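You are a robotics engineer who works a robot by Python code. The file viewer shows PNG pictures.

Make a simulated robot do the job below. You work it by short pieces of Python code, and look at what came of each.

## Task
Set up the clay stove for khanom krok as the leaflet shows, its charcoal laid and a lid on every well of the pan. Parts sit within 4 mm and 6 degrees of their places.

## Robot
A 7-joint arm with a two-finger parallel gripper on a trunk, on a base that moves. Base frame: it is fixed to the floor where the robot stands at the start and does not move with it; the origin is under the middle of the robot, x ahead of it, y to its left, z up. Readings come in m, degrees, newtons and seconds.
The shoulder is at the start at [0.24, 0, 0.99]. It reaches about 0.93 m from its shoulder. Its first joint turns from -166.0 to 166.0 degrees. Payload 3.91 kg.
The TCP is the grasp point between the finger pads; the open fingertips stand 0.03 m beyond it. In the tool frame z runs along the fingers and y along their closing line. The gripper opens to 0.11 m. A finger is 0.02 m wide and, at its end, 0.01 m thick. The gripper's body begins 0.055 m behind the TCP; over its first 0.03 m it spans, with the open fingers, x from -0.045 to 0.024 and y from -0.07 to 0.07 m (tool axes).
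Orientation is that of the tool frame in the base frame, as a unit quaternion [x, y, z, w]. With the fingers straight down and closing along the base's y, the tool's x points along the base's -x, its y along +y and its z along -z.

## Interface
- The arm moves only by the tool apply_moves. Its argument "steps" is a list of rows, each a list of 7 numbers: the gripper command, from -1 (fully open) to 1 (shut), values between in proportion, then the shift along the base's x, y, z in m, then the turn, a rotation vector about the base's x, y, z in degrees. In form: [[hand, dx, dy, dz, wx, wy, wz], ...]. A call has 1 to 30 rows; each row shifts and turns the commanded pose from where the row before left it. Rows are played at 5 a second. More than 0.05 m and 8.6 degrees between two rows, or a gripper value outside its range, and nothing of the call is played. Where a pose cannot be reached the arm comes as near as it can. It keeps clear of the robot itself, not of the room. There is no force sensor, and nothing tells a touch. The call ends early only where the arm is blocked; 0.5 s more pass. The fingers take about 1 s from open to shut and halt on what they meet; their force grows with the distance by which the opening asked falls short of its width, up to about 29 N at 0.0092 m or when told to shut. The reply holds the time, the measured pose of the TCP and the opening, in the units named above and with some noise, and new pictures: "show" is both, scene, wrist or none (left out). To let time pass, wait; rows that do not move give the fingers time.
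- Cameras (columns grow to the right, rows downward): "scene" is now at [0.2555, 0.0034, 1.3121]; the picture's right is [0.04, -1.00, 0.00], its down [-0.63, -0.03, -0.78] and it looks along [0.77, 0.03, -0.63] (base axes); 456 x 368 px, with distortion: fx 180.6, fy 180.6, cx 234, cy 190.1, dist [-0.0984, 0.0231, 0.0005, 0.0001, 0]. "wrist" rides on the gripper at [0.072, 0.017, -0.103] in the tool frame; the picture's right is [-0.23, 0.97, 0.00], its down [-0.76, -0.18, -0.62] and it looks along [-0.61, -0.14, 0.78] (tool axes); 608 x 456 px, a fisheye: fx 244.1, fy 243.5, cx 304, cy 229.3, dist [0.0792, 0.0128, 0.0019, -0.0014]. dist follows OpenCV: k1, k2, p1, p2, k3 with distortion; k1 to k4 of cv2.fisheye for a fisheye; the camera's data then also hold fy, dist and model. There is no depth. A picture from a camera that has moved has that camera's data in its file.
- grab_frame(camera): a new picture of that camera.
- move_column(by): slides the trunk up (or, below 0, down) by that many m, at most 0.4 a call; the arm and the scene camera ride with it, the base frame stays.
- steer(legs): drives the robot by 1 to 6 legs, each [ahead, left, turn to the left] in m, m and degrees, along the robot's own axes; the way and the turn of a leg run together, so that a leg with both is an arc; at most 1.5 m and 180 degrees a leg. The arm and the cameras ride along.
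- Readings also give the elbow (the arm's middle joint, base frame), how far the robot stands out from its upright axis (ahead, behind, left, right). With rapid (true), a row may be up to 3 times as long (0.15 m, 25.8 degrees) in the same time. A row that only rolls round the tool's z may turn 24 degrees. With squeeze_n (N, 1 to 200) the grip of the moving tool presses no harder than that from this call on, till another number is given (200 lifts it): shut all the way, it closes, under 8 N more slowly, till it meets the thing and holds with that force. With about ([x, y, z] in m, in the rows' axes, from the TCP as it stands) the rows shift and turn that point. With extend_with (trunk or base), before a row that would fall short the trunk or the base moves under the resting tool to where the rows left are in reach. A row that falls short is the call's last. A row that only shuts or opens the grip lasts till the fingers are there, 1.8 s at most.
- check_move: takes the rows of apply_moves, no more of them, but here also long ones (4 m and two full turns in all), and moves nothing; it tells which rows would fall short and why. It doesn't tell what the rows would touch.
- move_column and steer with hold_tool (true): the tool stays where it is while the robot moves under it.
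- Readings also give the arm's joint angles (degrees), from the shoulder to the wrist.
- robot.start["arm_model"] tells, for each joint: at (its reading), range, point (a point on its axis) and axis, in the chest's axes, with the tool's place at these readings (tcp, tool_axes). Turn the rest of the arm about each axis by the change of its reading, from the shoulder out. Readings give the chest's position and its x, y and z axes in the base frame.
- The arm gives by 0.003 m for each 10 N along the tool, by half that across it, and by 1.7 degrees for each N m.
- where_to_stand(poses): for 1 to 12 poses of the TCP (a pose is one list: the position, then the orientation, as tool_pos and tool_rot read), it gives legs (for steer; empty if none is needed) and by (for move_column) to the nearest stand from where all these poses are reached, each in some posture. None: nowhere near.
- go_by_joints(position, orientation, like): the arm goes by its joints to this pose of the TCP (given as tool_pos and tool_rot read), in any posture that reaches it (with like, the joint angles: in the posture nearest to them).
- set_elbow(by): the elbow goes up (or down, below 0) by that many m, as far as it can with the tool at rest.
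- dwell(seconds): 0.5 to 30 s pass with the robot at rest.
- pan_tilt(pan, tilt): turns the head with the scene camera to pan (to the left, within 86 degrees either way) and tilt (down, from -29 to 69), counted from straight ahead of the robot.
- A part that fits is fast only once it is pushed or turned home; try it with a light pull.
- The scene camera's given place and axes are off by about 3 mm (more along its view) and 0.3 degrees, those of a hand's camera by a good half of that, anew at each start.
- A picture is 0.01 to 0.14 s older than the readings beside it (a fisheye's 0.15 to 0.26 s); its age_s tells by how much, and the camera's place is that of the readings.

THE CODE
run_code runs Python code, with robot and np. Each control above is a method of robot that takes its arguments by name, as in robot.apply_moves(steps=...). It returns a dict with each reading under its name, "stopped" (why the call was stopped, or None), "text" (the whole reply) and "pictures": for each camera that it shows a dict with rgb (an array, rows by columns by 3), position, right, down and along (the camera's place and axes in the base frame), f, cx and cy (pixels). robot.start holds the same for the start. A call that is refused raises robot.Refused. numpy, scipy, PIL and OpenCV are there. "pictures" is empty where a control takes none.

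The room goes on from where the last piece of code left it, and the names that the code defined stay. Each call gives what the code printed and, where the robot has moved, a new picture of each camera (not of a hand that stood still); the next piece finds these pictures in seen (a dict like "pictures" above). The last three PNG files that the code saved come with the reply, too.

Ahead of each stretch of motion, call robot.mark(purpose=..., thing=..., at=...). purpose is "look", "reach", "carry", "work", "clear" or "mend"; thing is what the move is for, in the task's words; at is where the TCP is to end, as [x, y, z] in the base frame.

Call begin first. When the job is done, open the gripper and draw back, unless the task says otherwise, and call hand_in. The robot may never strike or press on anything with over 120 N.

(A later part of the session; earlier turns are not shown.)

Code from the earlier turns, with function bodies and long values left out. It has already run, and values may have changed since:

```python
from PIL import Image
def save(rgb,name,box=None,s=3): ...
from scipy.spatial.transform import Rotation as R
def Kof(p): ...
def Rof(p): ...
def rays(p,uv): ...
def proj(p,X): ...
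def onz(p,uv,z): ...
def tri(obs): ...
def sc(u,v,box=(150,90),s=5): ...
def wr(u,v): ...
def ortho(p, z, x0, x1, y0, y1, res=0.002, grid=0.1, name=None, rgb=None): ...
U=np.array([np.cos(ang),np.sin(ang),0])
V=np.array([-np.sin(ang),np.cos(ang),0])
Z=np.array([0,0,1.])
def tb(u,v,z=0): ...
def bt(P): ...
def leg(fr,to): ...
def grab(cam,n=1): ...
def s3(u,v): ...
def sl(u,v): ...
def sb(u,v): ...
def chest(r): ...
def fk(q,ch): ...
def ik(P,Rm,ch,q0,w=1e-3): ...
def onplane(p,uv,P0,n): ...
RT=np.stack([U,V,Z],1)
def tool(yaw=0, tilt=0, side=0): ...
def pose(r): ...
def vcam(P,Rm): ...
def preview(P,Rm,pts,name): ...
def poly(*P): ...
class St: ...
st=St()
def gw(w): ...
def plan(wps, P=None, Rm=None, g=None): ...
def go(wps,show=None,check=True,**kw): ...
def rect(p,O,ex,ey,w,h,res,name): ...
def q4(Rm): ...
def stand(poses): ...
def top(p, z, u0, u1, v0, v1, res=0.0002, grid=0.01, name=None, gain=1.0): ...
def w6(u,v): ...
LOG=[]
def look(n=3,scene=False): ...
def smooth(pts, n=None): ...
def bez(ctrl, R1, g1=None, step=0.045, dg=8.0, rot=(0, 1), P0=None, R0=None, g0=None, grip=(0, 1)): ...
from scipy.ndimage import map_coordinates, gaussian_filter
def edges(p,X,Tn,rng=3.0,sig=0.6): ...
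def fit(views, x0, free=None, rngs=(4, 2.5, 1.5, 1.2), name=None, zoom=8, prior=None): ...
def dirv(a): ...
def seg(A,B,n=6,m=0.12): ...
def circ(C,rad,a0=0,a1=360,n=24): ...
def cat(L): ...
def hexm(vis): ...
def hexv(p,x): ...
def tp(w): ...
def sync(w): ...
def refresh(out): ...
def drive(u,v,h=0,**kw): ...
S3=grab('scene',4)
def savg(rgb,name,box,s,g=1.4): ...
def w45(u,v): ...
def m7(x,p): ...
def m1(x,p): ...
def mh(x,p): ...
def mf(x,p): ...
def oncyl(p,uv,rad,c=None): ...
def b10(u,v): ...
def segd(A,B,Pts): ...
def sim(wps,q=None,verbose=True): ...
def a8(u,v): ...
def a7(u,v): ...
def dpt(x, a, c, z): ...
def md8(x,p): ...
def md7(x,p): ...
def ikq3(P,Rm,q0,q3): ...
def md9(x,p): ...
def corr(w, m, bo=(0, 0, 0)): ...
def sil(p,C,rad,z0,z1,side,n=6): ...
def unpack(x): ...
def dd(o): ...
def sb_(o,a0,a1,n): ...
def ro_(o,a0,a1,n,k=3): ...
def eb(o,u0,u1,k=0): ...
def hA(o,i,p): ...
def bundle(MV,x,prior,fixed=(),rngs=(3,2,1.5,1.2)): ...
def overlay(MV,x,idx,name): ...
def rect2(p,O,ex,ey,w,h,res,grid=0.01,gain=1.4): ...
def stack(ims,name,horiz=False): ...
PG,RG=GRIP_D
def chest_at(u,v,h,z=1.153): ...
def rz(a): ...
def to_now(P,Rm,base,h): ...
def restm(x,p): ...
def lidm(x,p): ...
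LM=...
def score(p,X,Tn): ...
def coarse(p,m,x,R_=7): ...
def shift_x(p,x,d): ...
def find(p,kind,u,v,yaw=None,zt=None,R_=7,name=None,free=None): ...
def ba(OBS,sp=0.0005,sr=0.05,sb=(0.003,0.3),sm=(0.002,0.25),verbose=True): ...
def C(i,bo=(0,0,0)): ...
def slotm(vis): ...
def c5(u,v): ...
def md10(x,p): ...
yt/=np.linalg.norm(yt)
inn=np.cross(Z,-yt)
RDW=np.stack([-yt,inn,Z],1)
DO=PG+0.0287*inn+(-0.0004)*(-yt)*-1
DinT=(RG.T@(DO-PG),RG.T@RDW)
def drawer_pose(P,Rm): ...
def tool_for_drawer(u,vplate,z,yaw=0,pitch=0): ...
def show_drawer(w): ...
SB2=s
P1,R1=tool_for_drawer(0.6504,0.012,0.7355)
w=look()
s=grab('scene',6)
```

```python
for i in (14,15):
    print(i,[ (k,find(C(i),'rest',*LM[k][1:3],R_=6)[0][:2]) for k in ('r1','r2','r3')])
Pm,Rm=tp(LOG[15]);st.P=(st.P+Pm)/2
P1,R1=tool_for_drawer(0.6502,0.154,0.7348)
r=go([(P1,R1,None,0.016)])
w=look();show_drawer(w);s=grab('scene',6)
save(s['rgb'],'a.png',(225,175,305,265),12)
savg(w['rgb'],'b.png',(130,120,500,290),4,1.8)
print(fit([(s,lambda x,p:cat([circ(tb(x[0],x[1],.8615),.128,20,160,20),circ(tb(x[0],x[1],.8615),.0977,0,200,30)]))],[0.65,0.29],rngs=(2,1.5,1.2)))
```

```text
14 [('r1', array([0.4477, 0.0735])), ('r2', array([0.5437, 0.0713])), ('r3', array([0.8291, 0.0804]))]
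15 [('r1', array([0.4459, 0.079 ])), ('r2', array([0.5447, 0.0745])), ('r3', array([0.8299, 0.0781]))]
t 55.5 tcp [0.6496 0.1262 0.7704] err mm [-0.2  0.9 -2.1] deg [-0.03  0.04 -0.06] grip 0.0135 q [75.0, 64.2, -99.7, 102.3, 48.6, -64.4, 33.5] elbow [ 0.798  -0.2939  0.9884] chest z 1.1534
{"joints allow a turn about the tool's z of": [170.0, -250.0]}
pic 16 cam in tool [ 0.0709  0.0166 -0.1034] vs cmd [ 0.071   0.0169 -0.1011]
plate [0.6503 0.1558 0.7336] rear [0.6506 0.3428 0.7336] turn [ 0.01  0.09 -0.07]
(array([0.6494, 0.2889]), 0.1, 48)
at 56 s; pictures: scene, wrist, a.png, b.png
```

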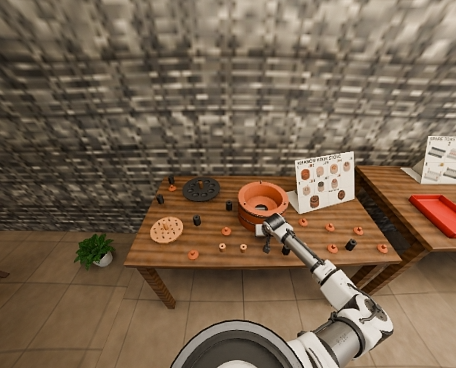

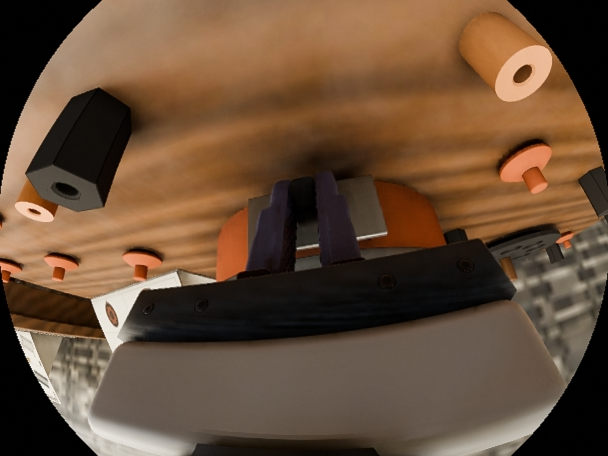

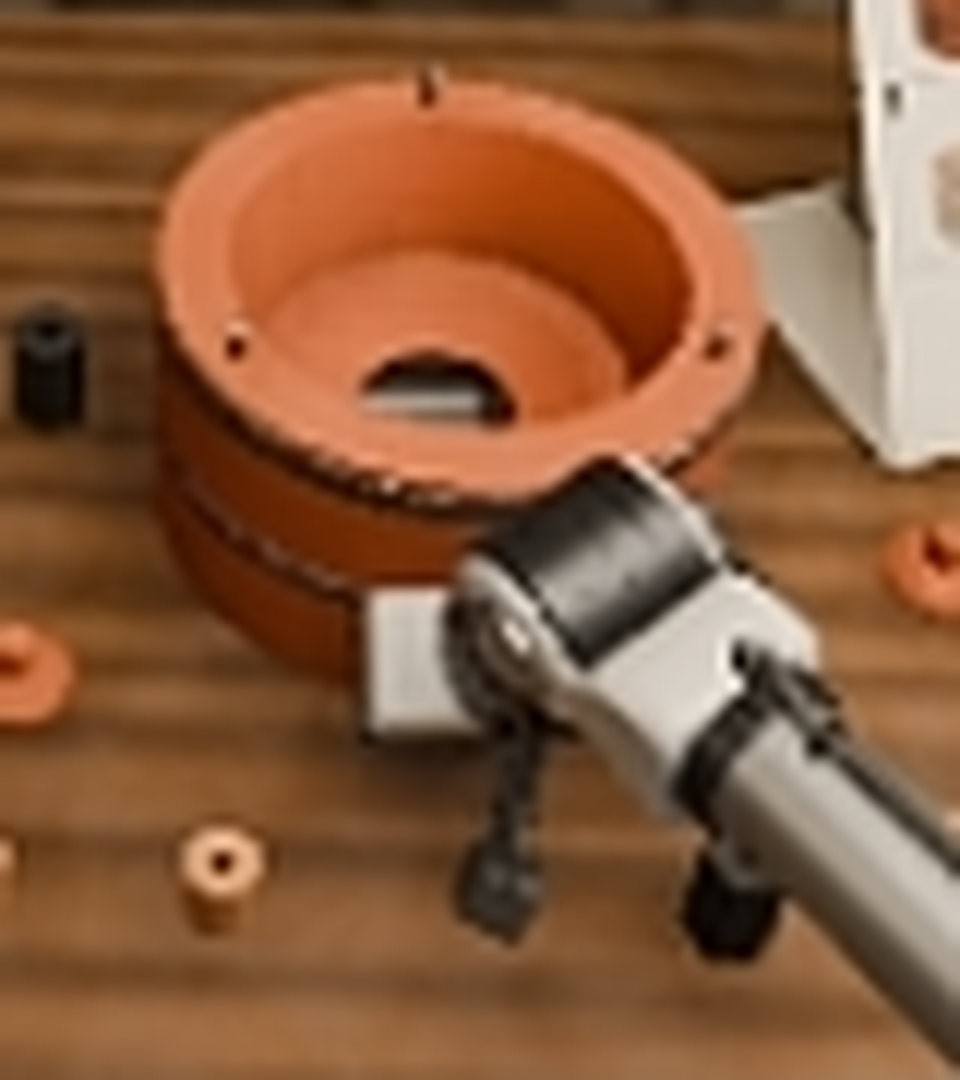

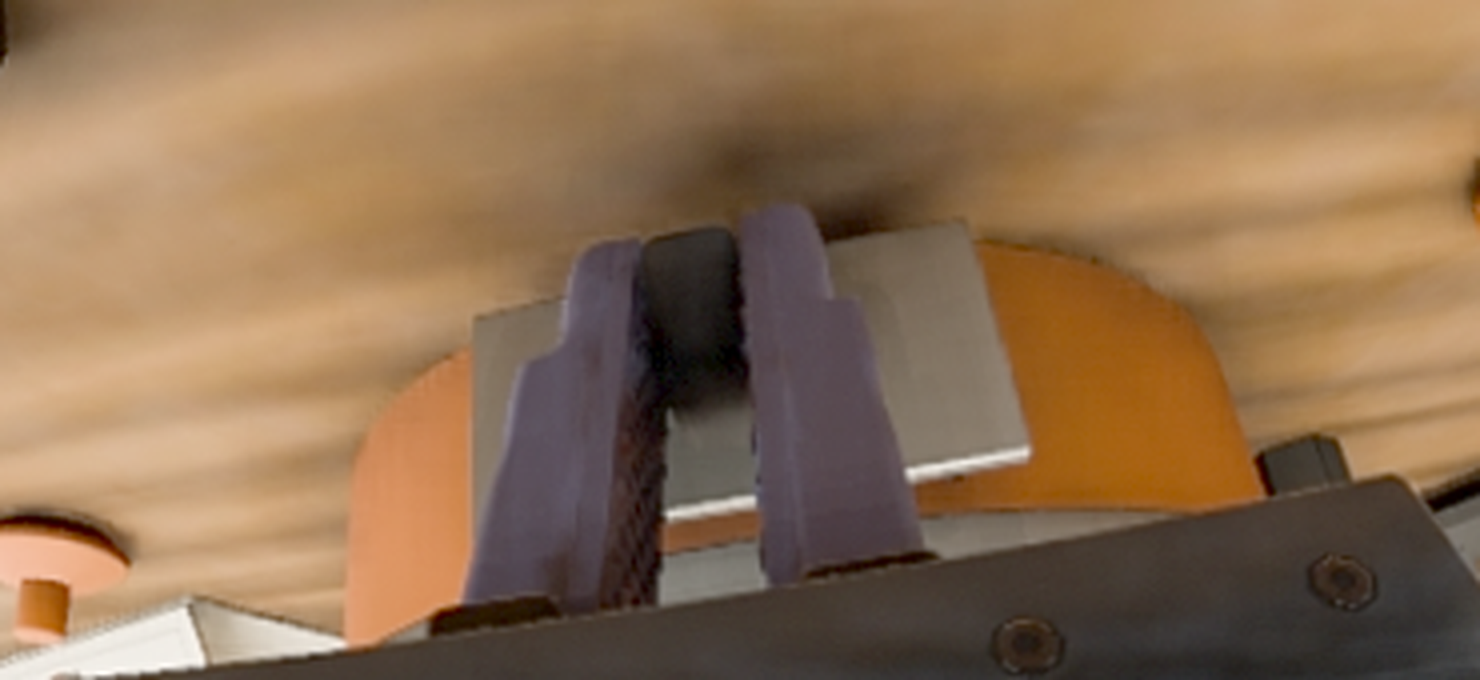

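```python
def foot(x,p):
    c=np.array(x[:2]);return cat([circ(tb(*c,x[2]),.128,207,240,10),circ(tb(*c,x[2]),.128,302,335,10),sil(p,c,.128,x[2]+.004,x[2]+.05,1),sil(p,c,.128,x[2]+.004,x[2]+.045,-1)])
print(fit([(C(16),foot)],[0.65,0.294,0.7225],name='a.png'))
print(fit([(C(16),foot)],[0.65,0.294,0.7225],free=[0,1]))
print(find(C(16),'rest',0.543,0.071,free=[0,1,2,4]),find(C(16),'coal',0.741,0.06,18.5,free=[0,1,2,3,5]))
```

```text
(array([0.6519, 0.2937, 0.7259]), 0.28, 29)
(array([0.651 , 0.2953, 0.7225]), 0.13, 19)
(array([0.5445, 0.0736, 0.7544, 0.0141, 0.7224]), 0.1, 38) (array([ 0.7431,  0.0617,  0.7731, 19.393 ,  0.0187,  0.723 ]), 0.1, 65)
at 56 s; pictures: a.png
```

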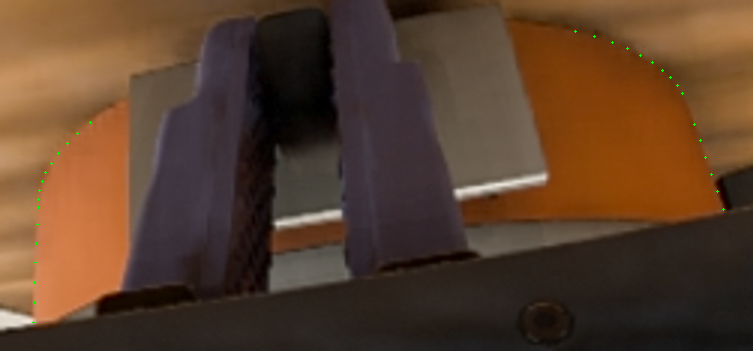

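```python
sync(LOG[16])
P1,R1=tool_for_drawer(0.651,0.1645,0.7322)
r=go([(P1,R1,None,0.004)])
w=look();show_drawer(w);s=grab('scene',6)
savg(w['rgb'],'b.png',(130,120,500,290),4,1.8)
print(fit([(s,lambda x,p:cat([circ(tb(x[0],x[1],.8615),.128,20,160,20),circ(tb(x[0],x[1],.8615),.0977,0,200,30)]))],[0.65,0.29],rngs=(2,1.5,1.2)))
print(find(C(17),'rest',0.543,0.071,free=[0,1,2,4]),find(C(17),'coal',0.741,0.06,18.5,free=[0,1,2,3,5]))
```

```text
sync mm [ 0.1  1.7 -1.2] deg [ 0.01  0.09 -0.07]
t 56.3 tcp [0.652  0.132  0.7713] err mm [ 1.4 -3.8  1.4] deg [-0.06  0.2  -0.03] grip 0.0135 q [74.0, 64.2, -99.1, 100.9, 49.0, -64.1, 32.9] elbow [ 0.7954 -0.2866  0.9901] chest z 1.1524
{"joints allow a turn about the tool's z of": [170.0, -250.0]}
pic 17 cam in tool [ 0.0709  0.0175 -0.1026] vs cmd [ 0.0736  0.016  -0.1057]
plate [0.6519 0.1622 0.7342] rear [0.6519 0.3492 0.7347] turn [0.15 0.1  0.  ]
(array([0.6495, 0.2889]), 0.09, 48)
(array([0.5451, 0.073 , 0.7552, 0.0141, 0.7233]), 0.09, 25) (array([ 0.7435,  0.0614,  0.7738, 19.1313,  0.0187,  0.7238]), 0.11, 66)
at 56 s; pictures: scene, wrist, b.png
```

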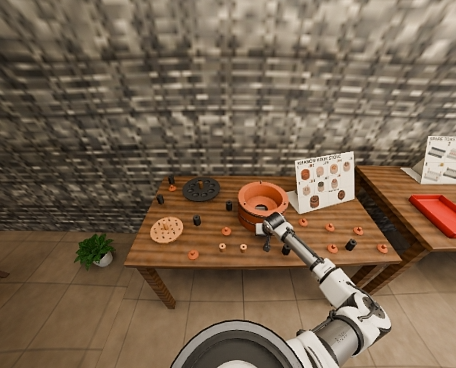

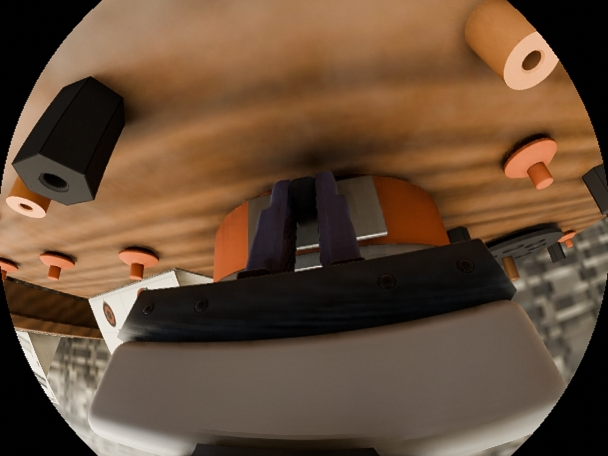

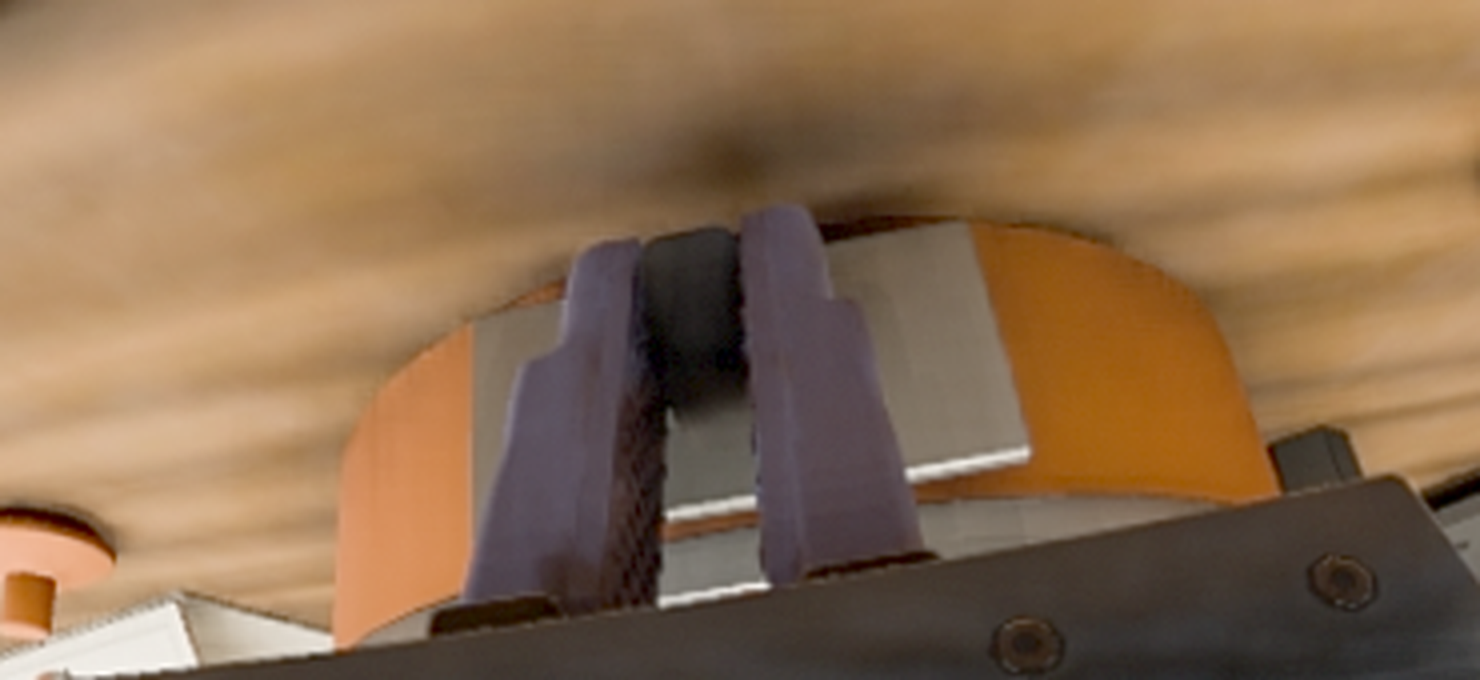

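```python
r=go([(st.P+0.002*V-0.0007*Z,None,None)])
w=look();show_drawer(w)
print(find(C(18),'coal',0.741,0.06,18.5,free=[0,1,2,3,5]))
for i in (17,18): print(fit([(C(i),foot)],[0.652,0.294,0.7235],free=[0,1]))
robot.mark(purpose="clear",thing="the ash drawer",at=list(tb(0.65,0.09,0.92)))
r=go([(None,None,gw(0.04))])
w=look()
stack([Image.fromarray((255*(LOG[i]['rgb']/255.)**.55).astype(np.uint8)).crop((190,160,460,280)).resize((1350,600),Image.LANCZOS) for i in (18,19)],'a.png')
```

```text
t 56.7 tcp [0.652  0.132  0.7713] err mm [ 1.4 -5.8  2.1] deg [-0.06  0.2  -0.03] grip 0.0135 q [74.0, 64.2, -99.1, 100.8, 49.0, -64.2, 32.9] elbow [ 0.8006 -0.285   0.9919] chest z 1.1525
{"joints allow a turn about the tool's z of": [170.0, -250.0]}
pic 18 cam in tool [ 0.0708  0.0176 -0.1025] vs cmd [ 0.075   0.016  -0.1071]
plate [0.6518 0.1622 0.7342] rear [0.6518 0.3492 0.7346] turn [0.12 0.08 0.01]
(array([ 0.7433,  0.0603,  0.7738, 19.0635,  0.0187,  0.7237]), 0.13, 66)
(array([0.6523, 0.2933, 0.7235]), 0.15, 19)
(array([0.6521, 0.295 , 0.7235]), 0.26, 18)
t 58.0 tcp [0.6517 0.1355 0.7695] err mm [ 1.1 -2.3  0.3] deg [-0.06  0.2  -0.03] grip 0.04 q [73.4, 64.2, -98.8, 100.2, 49.1, -64.1, 32.8] elbow [ 0.7954 -0.283   0.9911] chest z 1.1523
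{"joints allow a turn about the tool's z of": [170.0, -250.0]}
pic 19 cam in tool [ 0.0706  0.0179 -0.1041] vs cmd [ 0.0724  0.0167 -0.1055]
at 58 s; pictures: scene, wrist, a.png
```

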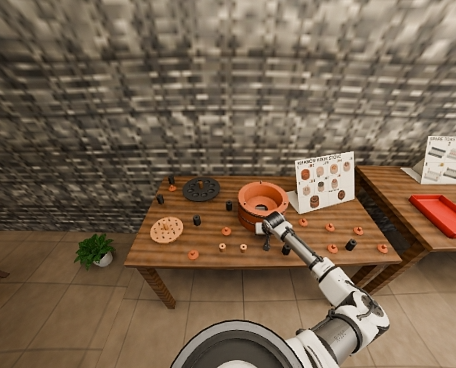

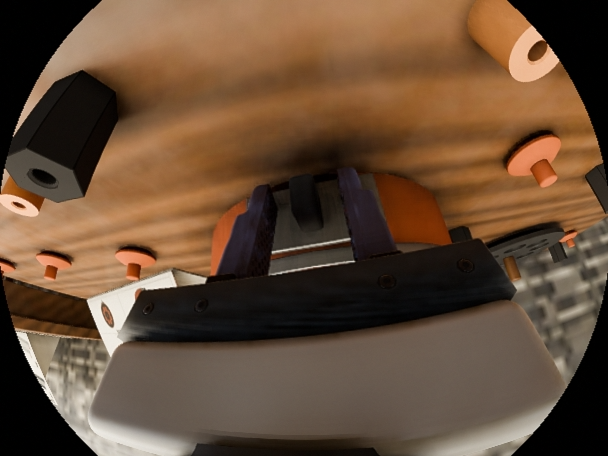

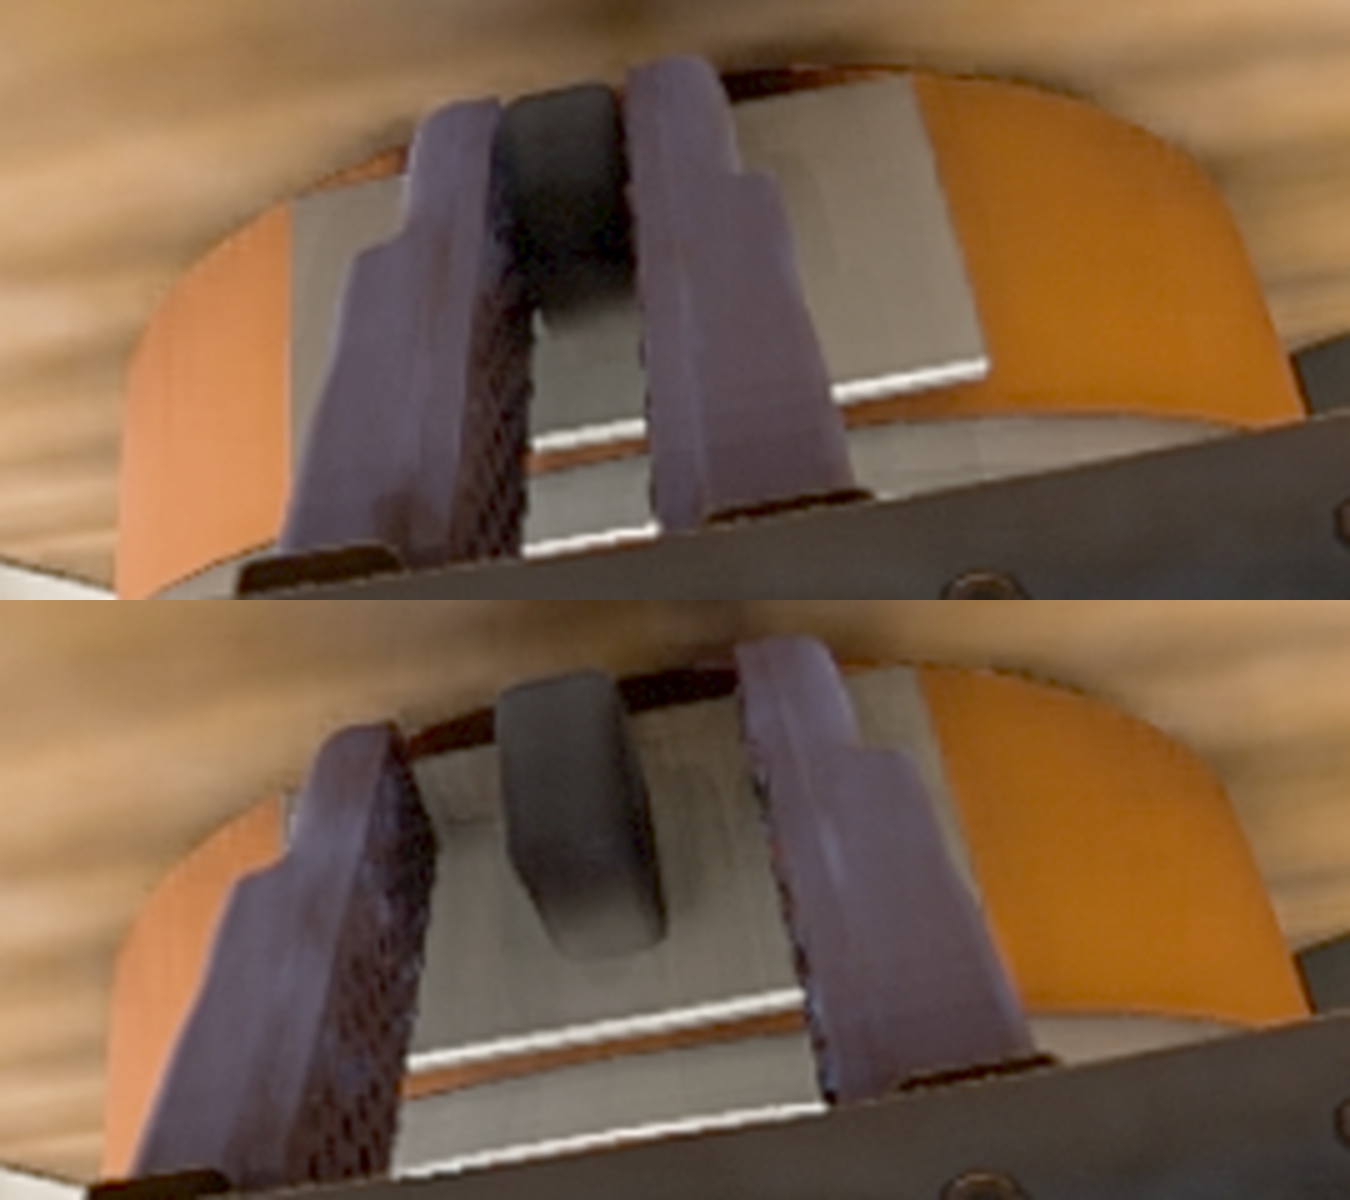

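```python
print(find(C(19),'coal',0.741,0.06,18.5,free=[0,1,2,3,5]))
c0=C(0,(0.0015,0.007,0.98));c7=C(7,(0.0005,0.0005,0.07));c13=C(13,(0.002,0,0))
stack([top(c,0.7325,0.05,0.27,0.08,0.30,0.0004,grid=0.02) for c in (c0,c7,c13)],'a.png',True)
stack([top(c,0.79,0.11,0.21,0.14,0.24,0.0002,grid=0.01) for c in (S3,c13,C(4))],'b.png',True)
stack([top(c,0.745,0.16,0.44,0.37,0.65,0.0004,grid=0.02,gain=1.5) for c in (C(12),c7)],'c.png',True)
```

```text
(array([ 0.7432,  0.0593,  0.7744, 19.0032,  0.0187,  0.7243]), 0.14, 62)
at 58 s; pictures: a.png, b.png, c.png
```

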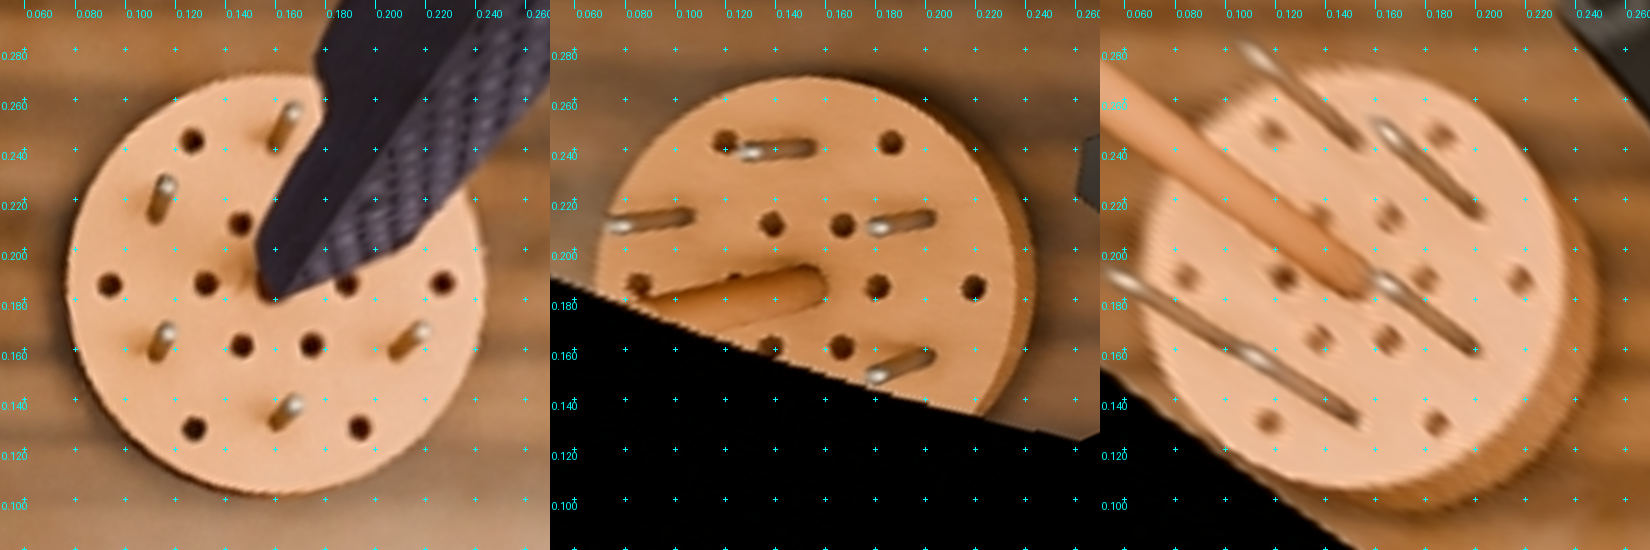

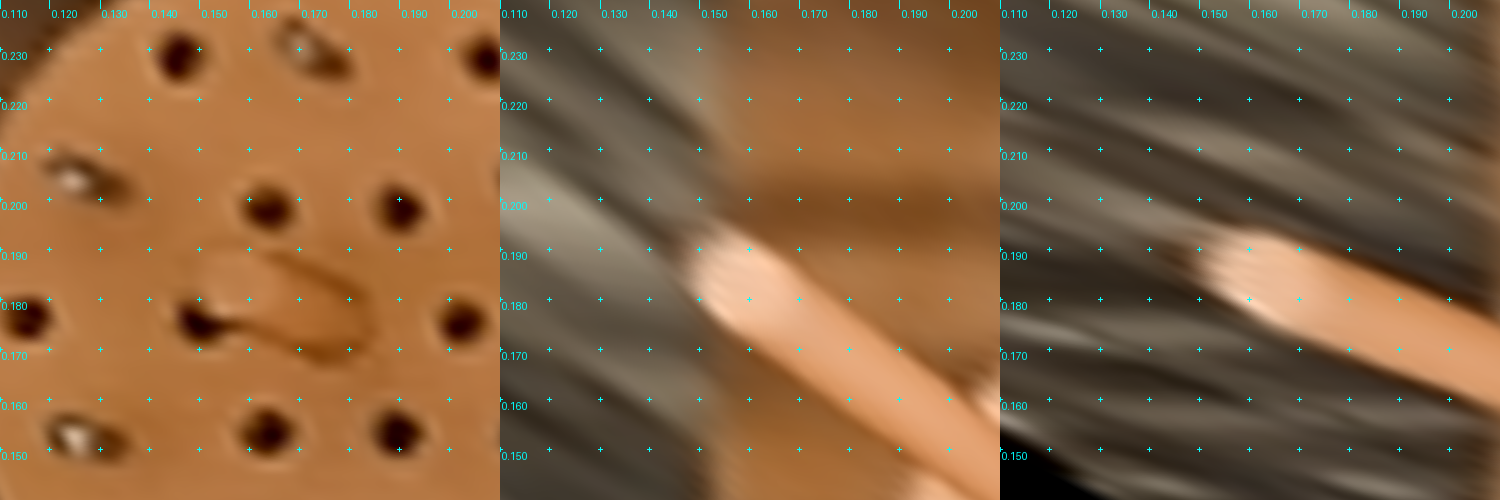

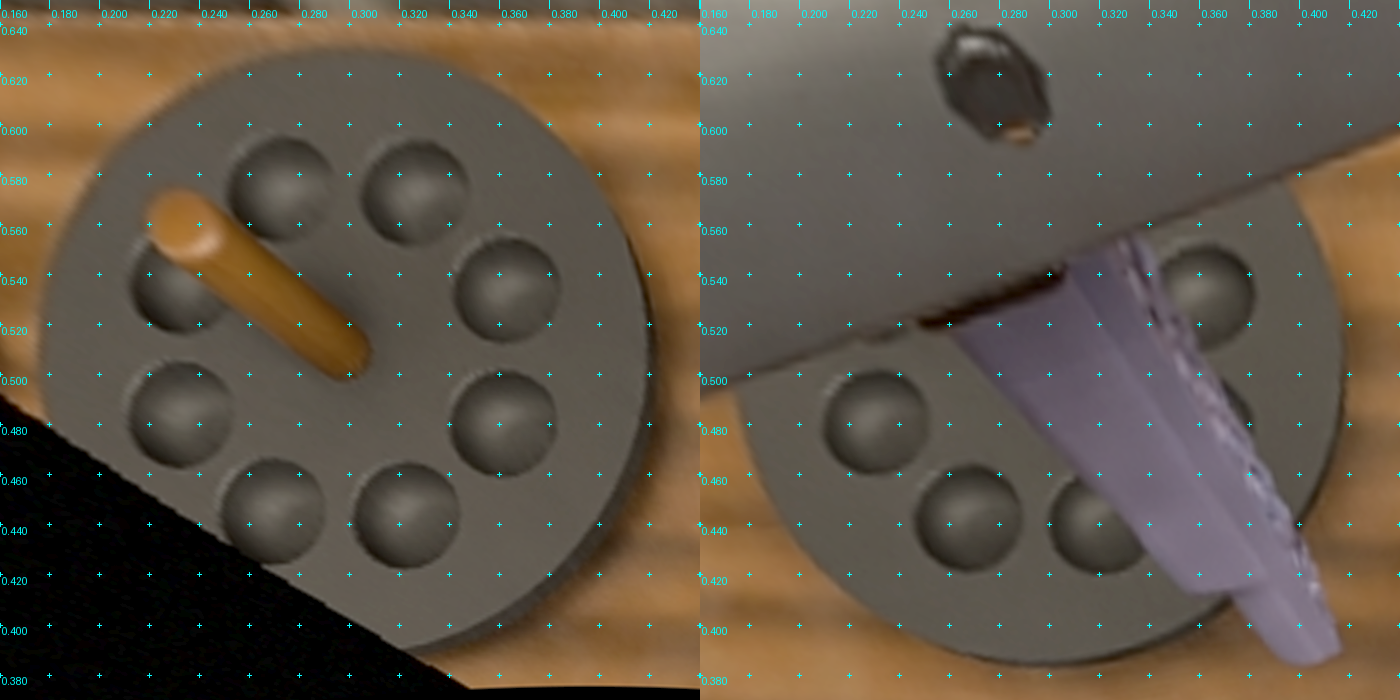

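```python
sync(LOG[19])
baseB2=np.array([0.50,-0.41])
PA,RA=to_now(tb(0.158,0.184,0.875),tool(0),baseB2,0);print(bt(PA))
P0=st.P-st.R[:,2]*0.045-0.004*V
wp=[(P0,st.R,None)]+bez([P0+0.07*Z-0.05*V,tb(0.45,-0.02,0.90),PA],RA,gw(0.045),P0=P0,rot=(0.1,0.8))
robot.mark(purpose="clear",thing="the ash drawer",at=list(P0))
r=go(wp[:1])
w=look()
robot.mark(purpose="reach",thing="the grate",at=list(tb(0.158,0.184,0.795)))
r=go(wp[1:])
s=grab('scene',4);save(s['rgb'],'a.png',(225,175,305,265),10)
r=drive(*baseB2,0)
w=look();save(w['rgb'],'b.png',(150,0,470,290),4)
savg(LOG[-2]['rgb'],'c.png',(150,100,470,290),4)
```

```text
sync mm [ 0.4 -1.5  2.1] deg [ 0.02  0.11 -0.08]
[ 0.1585 -0.0486  0.875 ]
t 59.0 tcp [0.6504 0.1143 0.8094] err mm [-0.6  1.9 -2.3] deg [-0.08  0.09  0.05] grip 0.04 q [77.1, 67.1, -97.8, 107.7, 51.3, -67.9, 34.7] elbow [ 0.8124 -0.3009  1.0115] chest z 1.1537
{"joints allow a turn about the tool's z of": [170.0, -250.0]}
pic 20 cam in tool [ 0.0726  0.0163 -0.1045] vs cmd [ 0.0718  0.0166 -0.1018]
t 62.9 tcp [ 0.1588 -0.0477  0.8722] err mm [ 0.3  0.9 -2.8] deg [-0.03 -0.25 -0.03] grip 0.0447 q [8.6, 71.4, -86.7, 103.9, 72.7, -97.6, 93.8] elbow [ 0.5172 -0.0615  1.0413] chest z 1.1542
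{"joints allow a turn about the tool's z of": [80.0, -260.0]}
t 65.0 None base [ 0.4999 -0.4084] 0.1 tcp [0.1578 0.1842 0.8747] q [8.6, 71.4, -86.7, 103.9, 72.7, -97.6, 93.8] elbow [0.5145 0.1729 1.0441] chest z 1.1548 {}
pic 21 cam in tool [ 0.071   0.0157 -0.1055] vs cmd [ 0.072  0.017 -0.103]
at 65 s; pictures: scene, wrist, a.png, b.png, c.png
```

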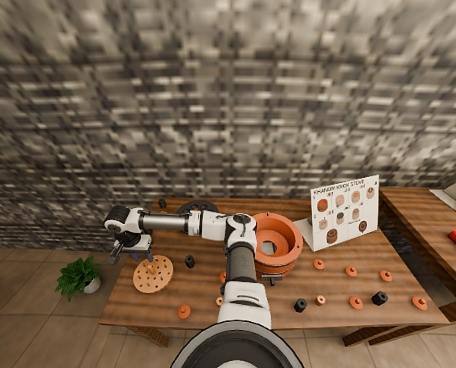

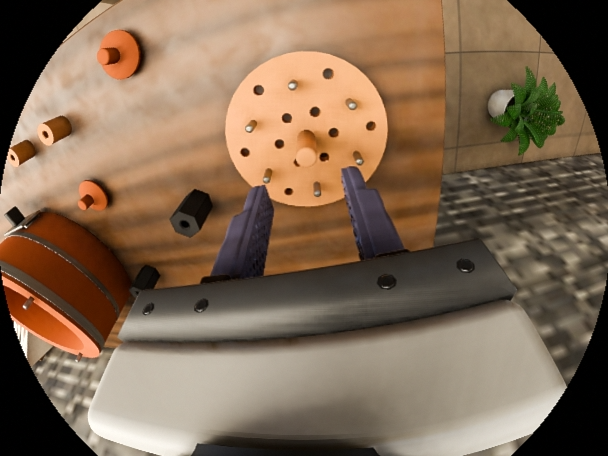

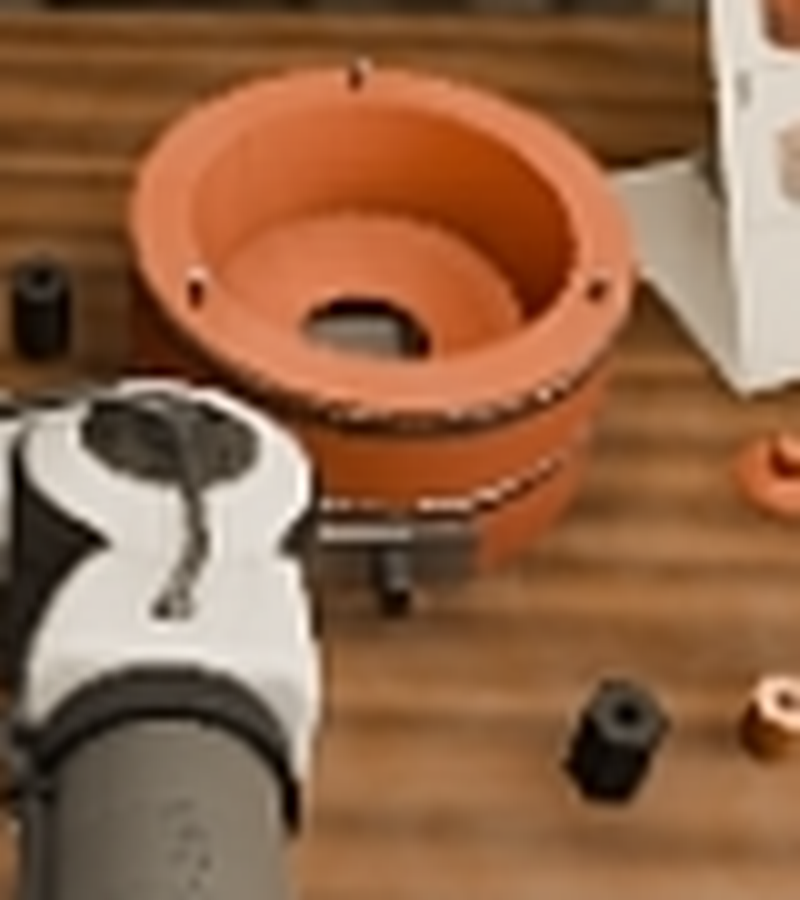

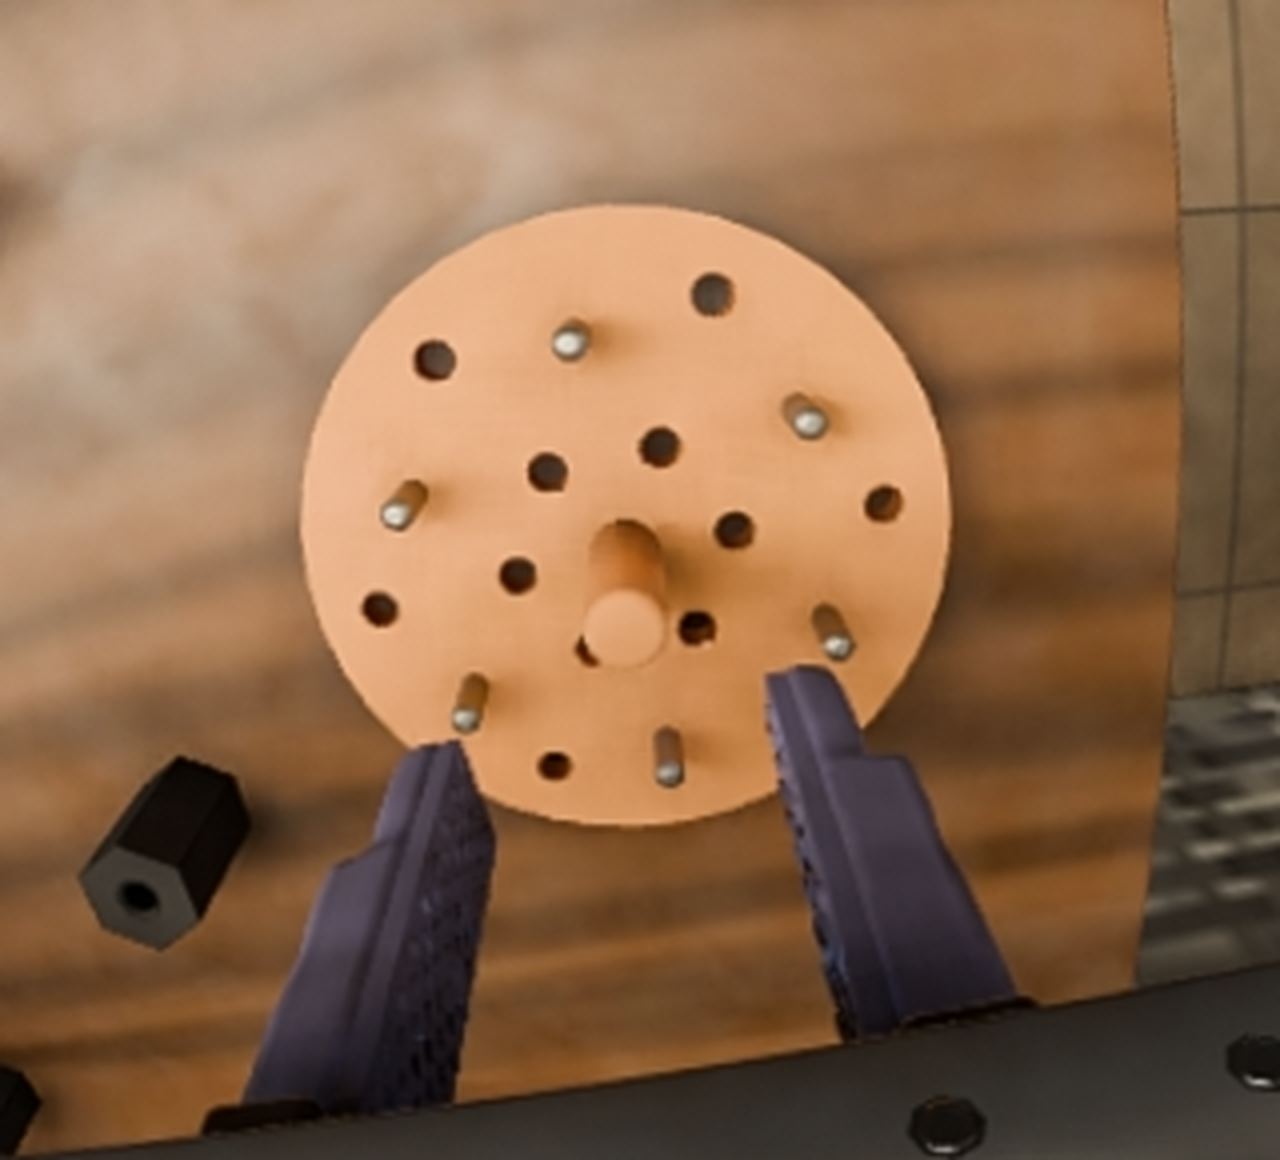

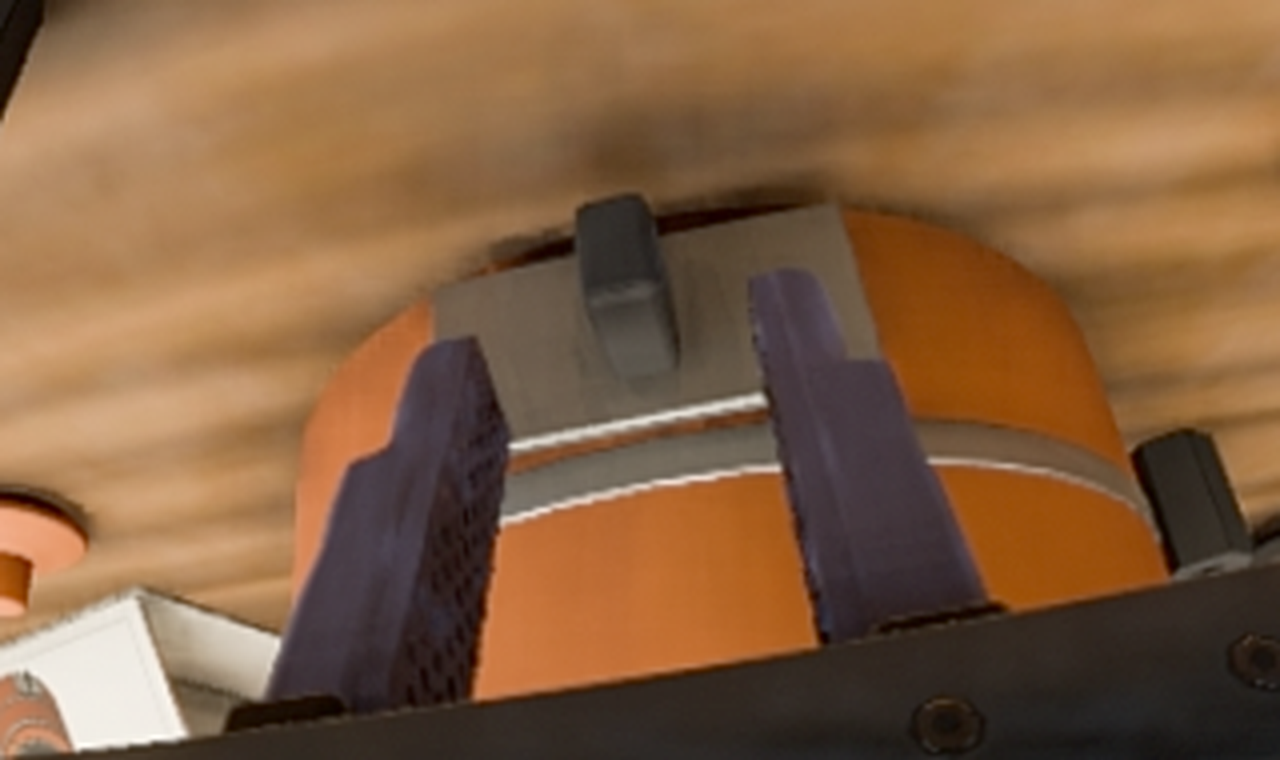

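```python
def gratem(outer=range(6),inner=range(6),rim=(0,360),post=True):
    def m(x,p):
        u,v,z,a,ro,r1,r2,rh,hp,rp=x;c=tb(u,v,z)
        L=[circ(c+r2*dirv(a+60*k),rh,n=10) for k in outer]+[circ(c+r1*dirv(a+60*k),rh,n=10) for k in inner]
        if rim: L.append(circ(c,ro,*rim,36))
        if post: L.append(circ(c+hp*Z,rp,n=20))
        return cat(L)
    return m
x0=[0.158,0.186,0.735,0,0.083,0.028,0.0665,0.005,0.056,0.008]
m=gratem(outer=[0,1,3,4,5],inner=[0,3,4,5],rim=(160,380))
d,_=coarse(C(21),m,x0);x0=shift_x(C(21),x0,d)
G=fit([(C(21),m)],x0,free=[0,1,3,4,5,6,7,8,9],name='a.png');print(G)
print(find(C(21),'coal',.3066,.2347,-8),find(C(21),'lid',.3108,.0447),find(C(21),'rest',.446,.076),find(C(21),'lid',.4616,.1779))
def b4(u,v): return sc(u,v,(150,0),4)
tips=[(570,342),(808,422),(839,644),(670,773),(466,717),(396,514)]
for z in (0.75,0.755):
    Q=bt(onz(C(21),[b4(*t) for t in tips],z));print(z,Q.mean(0),np.hypot(*(Q-Q.mean(0))[:,:2].T))
```

```text
(array([ 0.1579,  0.1878,  0.735 , -0.6378,  0.0828,  0.028 ,  0.0659,  0.0048,  0.0521,  0.0081]), 0.1, 146)
(array([ 0.3103,  0.2363,  0.7725, -9.8736,  0.0187,  0.7225]), 0.13, 63) (array([0.3185, 0.0452, 0.7535, 0.0074, 0.7295, 0.0247]), 0.22, 35) (array([0.4497, 0.0771, 0.755 , 0.0141, 0.7225]), 0.19, 39) (array([0.4688, 0.1788, 0.7535, 0.0074, 0.7295, 0.0247]), 0.2, 39)
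0.75 [0.1582 0.1892 0.75  ] [0.056  0.0558 0.0562 0.0561 0.0559 0.0562]
0.755 [0.1578 0.1875 0.755 ] [0.0548 0.0546 0.0549 0.0549 0.0547 0.0549]
at 65 s; pictures: a.png
```

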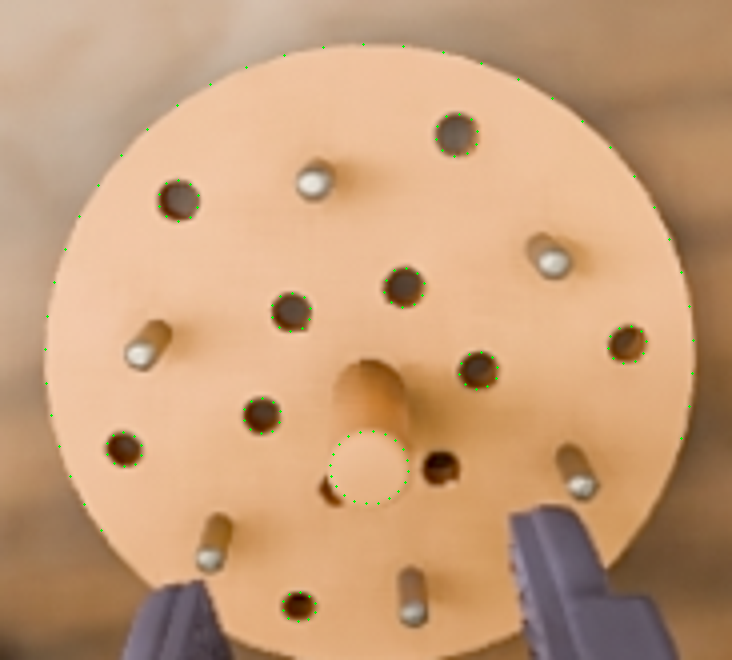

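```python
GR=G[0].copy()
r=go([(tb(GR[0],GR[1],0.815),tool(-0.6),gw(0.04)),(tb(GR[0],GR[1],0.790),None,None,0.025),(None,None,1.0)],squeeze_n=25)
w=look()
m=gratem(outer=[0,3,4,5],inner=[4,5],rim=(170,370),post=False)
d,_=coarse(C(22),m,GR);G2=fit([(C(22),m)],shift_x(C(22),GR,d),free=[0,1,2,3],name='a.png');print(G2)
def intool(i,X): P,Rm=tp(LOG[i]);return Rm.T@(X-P)
print(intool(22,tb(*G2[0][:3])),bt(tp(LOG[22])[0]))
```

```text
t 67.5 tcp [0.1573 0.1865 0.7881] err mm [-0.6 -1.3 -1.9] deg [0.06 0.09 0.07] grip 0.0175 q [9.4, 65.2, -93.4, 99.2, 65.0, -90.7, 91.1] elbow [0.519  0.159  1.0025] chest z 1.156
{"joints allow a turn about the tool's z of": [100.0, -270.0]}
pic 22 cam in tool [ 0.0719  0.0155 -0.1041] vs cmd [ 0.0733  0.0159 -0.1021]
(array([ 0.1585,  0.186 ,  0.7351, -0.5205,  0.0828,  0.028 ,  0.0659,  0.0048,  0.0521,  0.0081]), 0.2, 96)
[0.     0.0001 0.0538] [0.1587 0.1862 0.7889]
at 68 s; pictures: scene, wrist, a.png
```

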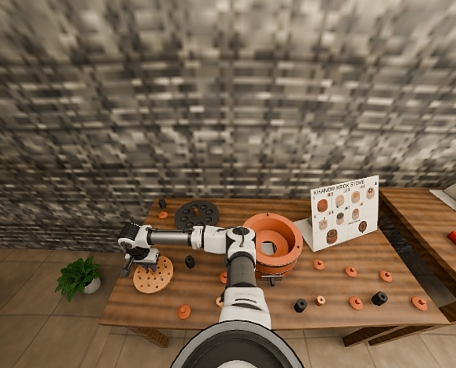

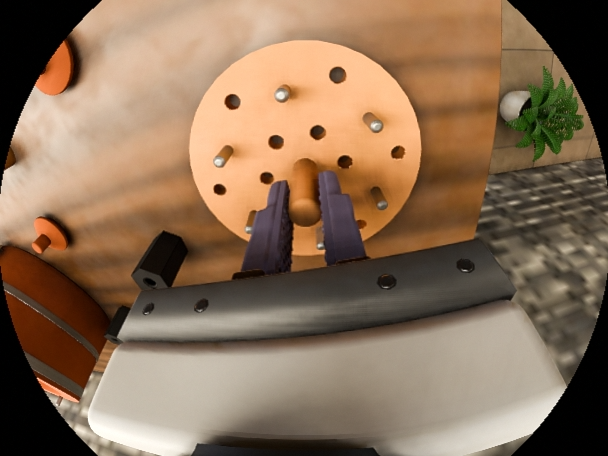

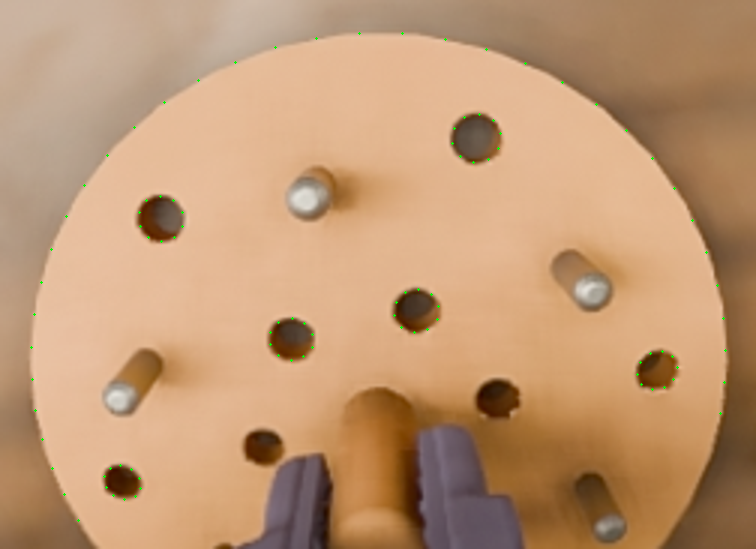

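```python
def arc(P1,R1,g1=None,h=0.97,rad=0.07,step=0.047,dg=8.2,P0=None,R0=None,g0=None,rot=(0.12,0.88),grip=(0.1,0.7)):
    # up, over at height h and down, with rounded corners
    P0=st.P if P0 is None else P0;R0=st.R if R0 is None else R0;g0=st.g if g0 is None else g0
    R1=R0 if R1 is None else R1;g1=g0 if g1 is None else g1
    A=np.r_[P0[:2],max(h,P0[2])];B=np.r_[P1[:2],max(h,P1[2])];d=B-A;L=np.linalg.norm(d);d/=L
    ra,rb=(rad,rad) if np.isscalar(rad) else rad
    t=np.linspace(0,1,60)[:,None];q=lambda a,b,c:a*(1-t)**2+2*b*t*(1-t)+c*t*t
    a0=A-Z*min(ra,A[2]-P0[2]);a1=A+d*min(ra*1.5,L/2);b0=B-d*min(rb*1.5,L/2);b1=B-Z*min(rb,B[2]-P1[2])
    Bz=np.concatenate([P0+(a0-P0)*t,q(a0,A,a1),a1+(b0-a1)*t,q(b0,B,b1),b1+(P1-b1)*t])
    s=np.r_[0,np.cumsum(np.linalg.norm(np.diff(Bz,axis=0),axis=1)+1e-9)];L=s[-1]
    rv=R.from_matrix(R1@R0.T).as_rotvec()
    f=np.clip((s/L-rot[0])/(rot[1]-rot[0]),0,1);fg=np.clip((s/L-grip[0])/(grip[1]-grip[0]),0,1)
    ease=np.minimum(1,0.45+np.minimum(s,L-s)/0.09)
    c=np.r_[0,np.cumsum(np.maximum(np.diff(s)/(step*ease[1:]),np.diff(f)*np.degrees(np.linalg.norm(rv))/dg))]
    n=int(np.ceil(c[-1]));out=[]
    for i in range(1,n+1):
        ci=c[-1]*i/n;P=np.array([np.interp(ci,c,Bz[:,k]) for k in range(3)])
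        out.append((P,R.from_rotvec(rv*np.interp(ci,c,f)).as_matrix()@R0,g0+(g1-g0)*np.interp(ci,c,fg),0.0499,8.55))
    return out
SC=np.array([0.656,0.294])
wp=arc(tb(*SC,0.935),tool(0),h=0.975,rad=(0.12,0.035))
print(np.round(bt(np.array([w[0] for w in wp])),3))
robot.mark(purpose="carry",thing="the grate",at=list(tb(*SC,0.851)))
r=go(wp)
w=look();save(w['rgb'],'a.png',(110,0,500,290),3.5)
```

```text
[[0.158 0.188 0.816]
 [0.158 0.188 0.857]
 [0.166 0.189 0.9  ]
 [0.19  0.195 0.936]
 [0.227 0.203 0.958]
 [0.269 0.212 0.97 ]
 [0.312 0.221 0.975]
 [0.356 0.23  0.975]
 [0.399 0.239 0.975]
 [0.442 0.248 0.975]
 [0.485 0.258 0.975]
 [0.529 0.267 0.975]
 [0.572 0.276 0.975]
 [0.615 0.285 0.975]
 [0.65  0.293 0.959]
 [0.656 0.294 0.935]]
t 71.2 tcp [0.6549 0.2922 0.9325] err mm [-1.1 -1.8 -2.5] deg [0.03 0.25 0.04] grip 0.0175 q [71.9, 83.2, -87.4, 106.6, 84.4, -94.2, 34.4] elbow [ 0.831  -0.0256  1.114 ] chest z 1.1545
{"joints allow a turn about the tool's z of": [140.0, -200.0]}
pic 23 cam in tool [ 0.0729  0.0187 -0.1033] vs cmd [ 0.0748  0.0193 -0.1008]
at 71 s; pictures: scene, wrist, a.png
```

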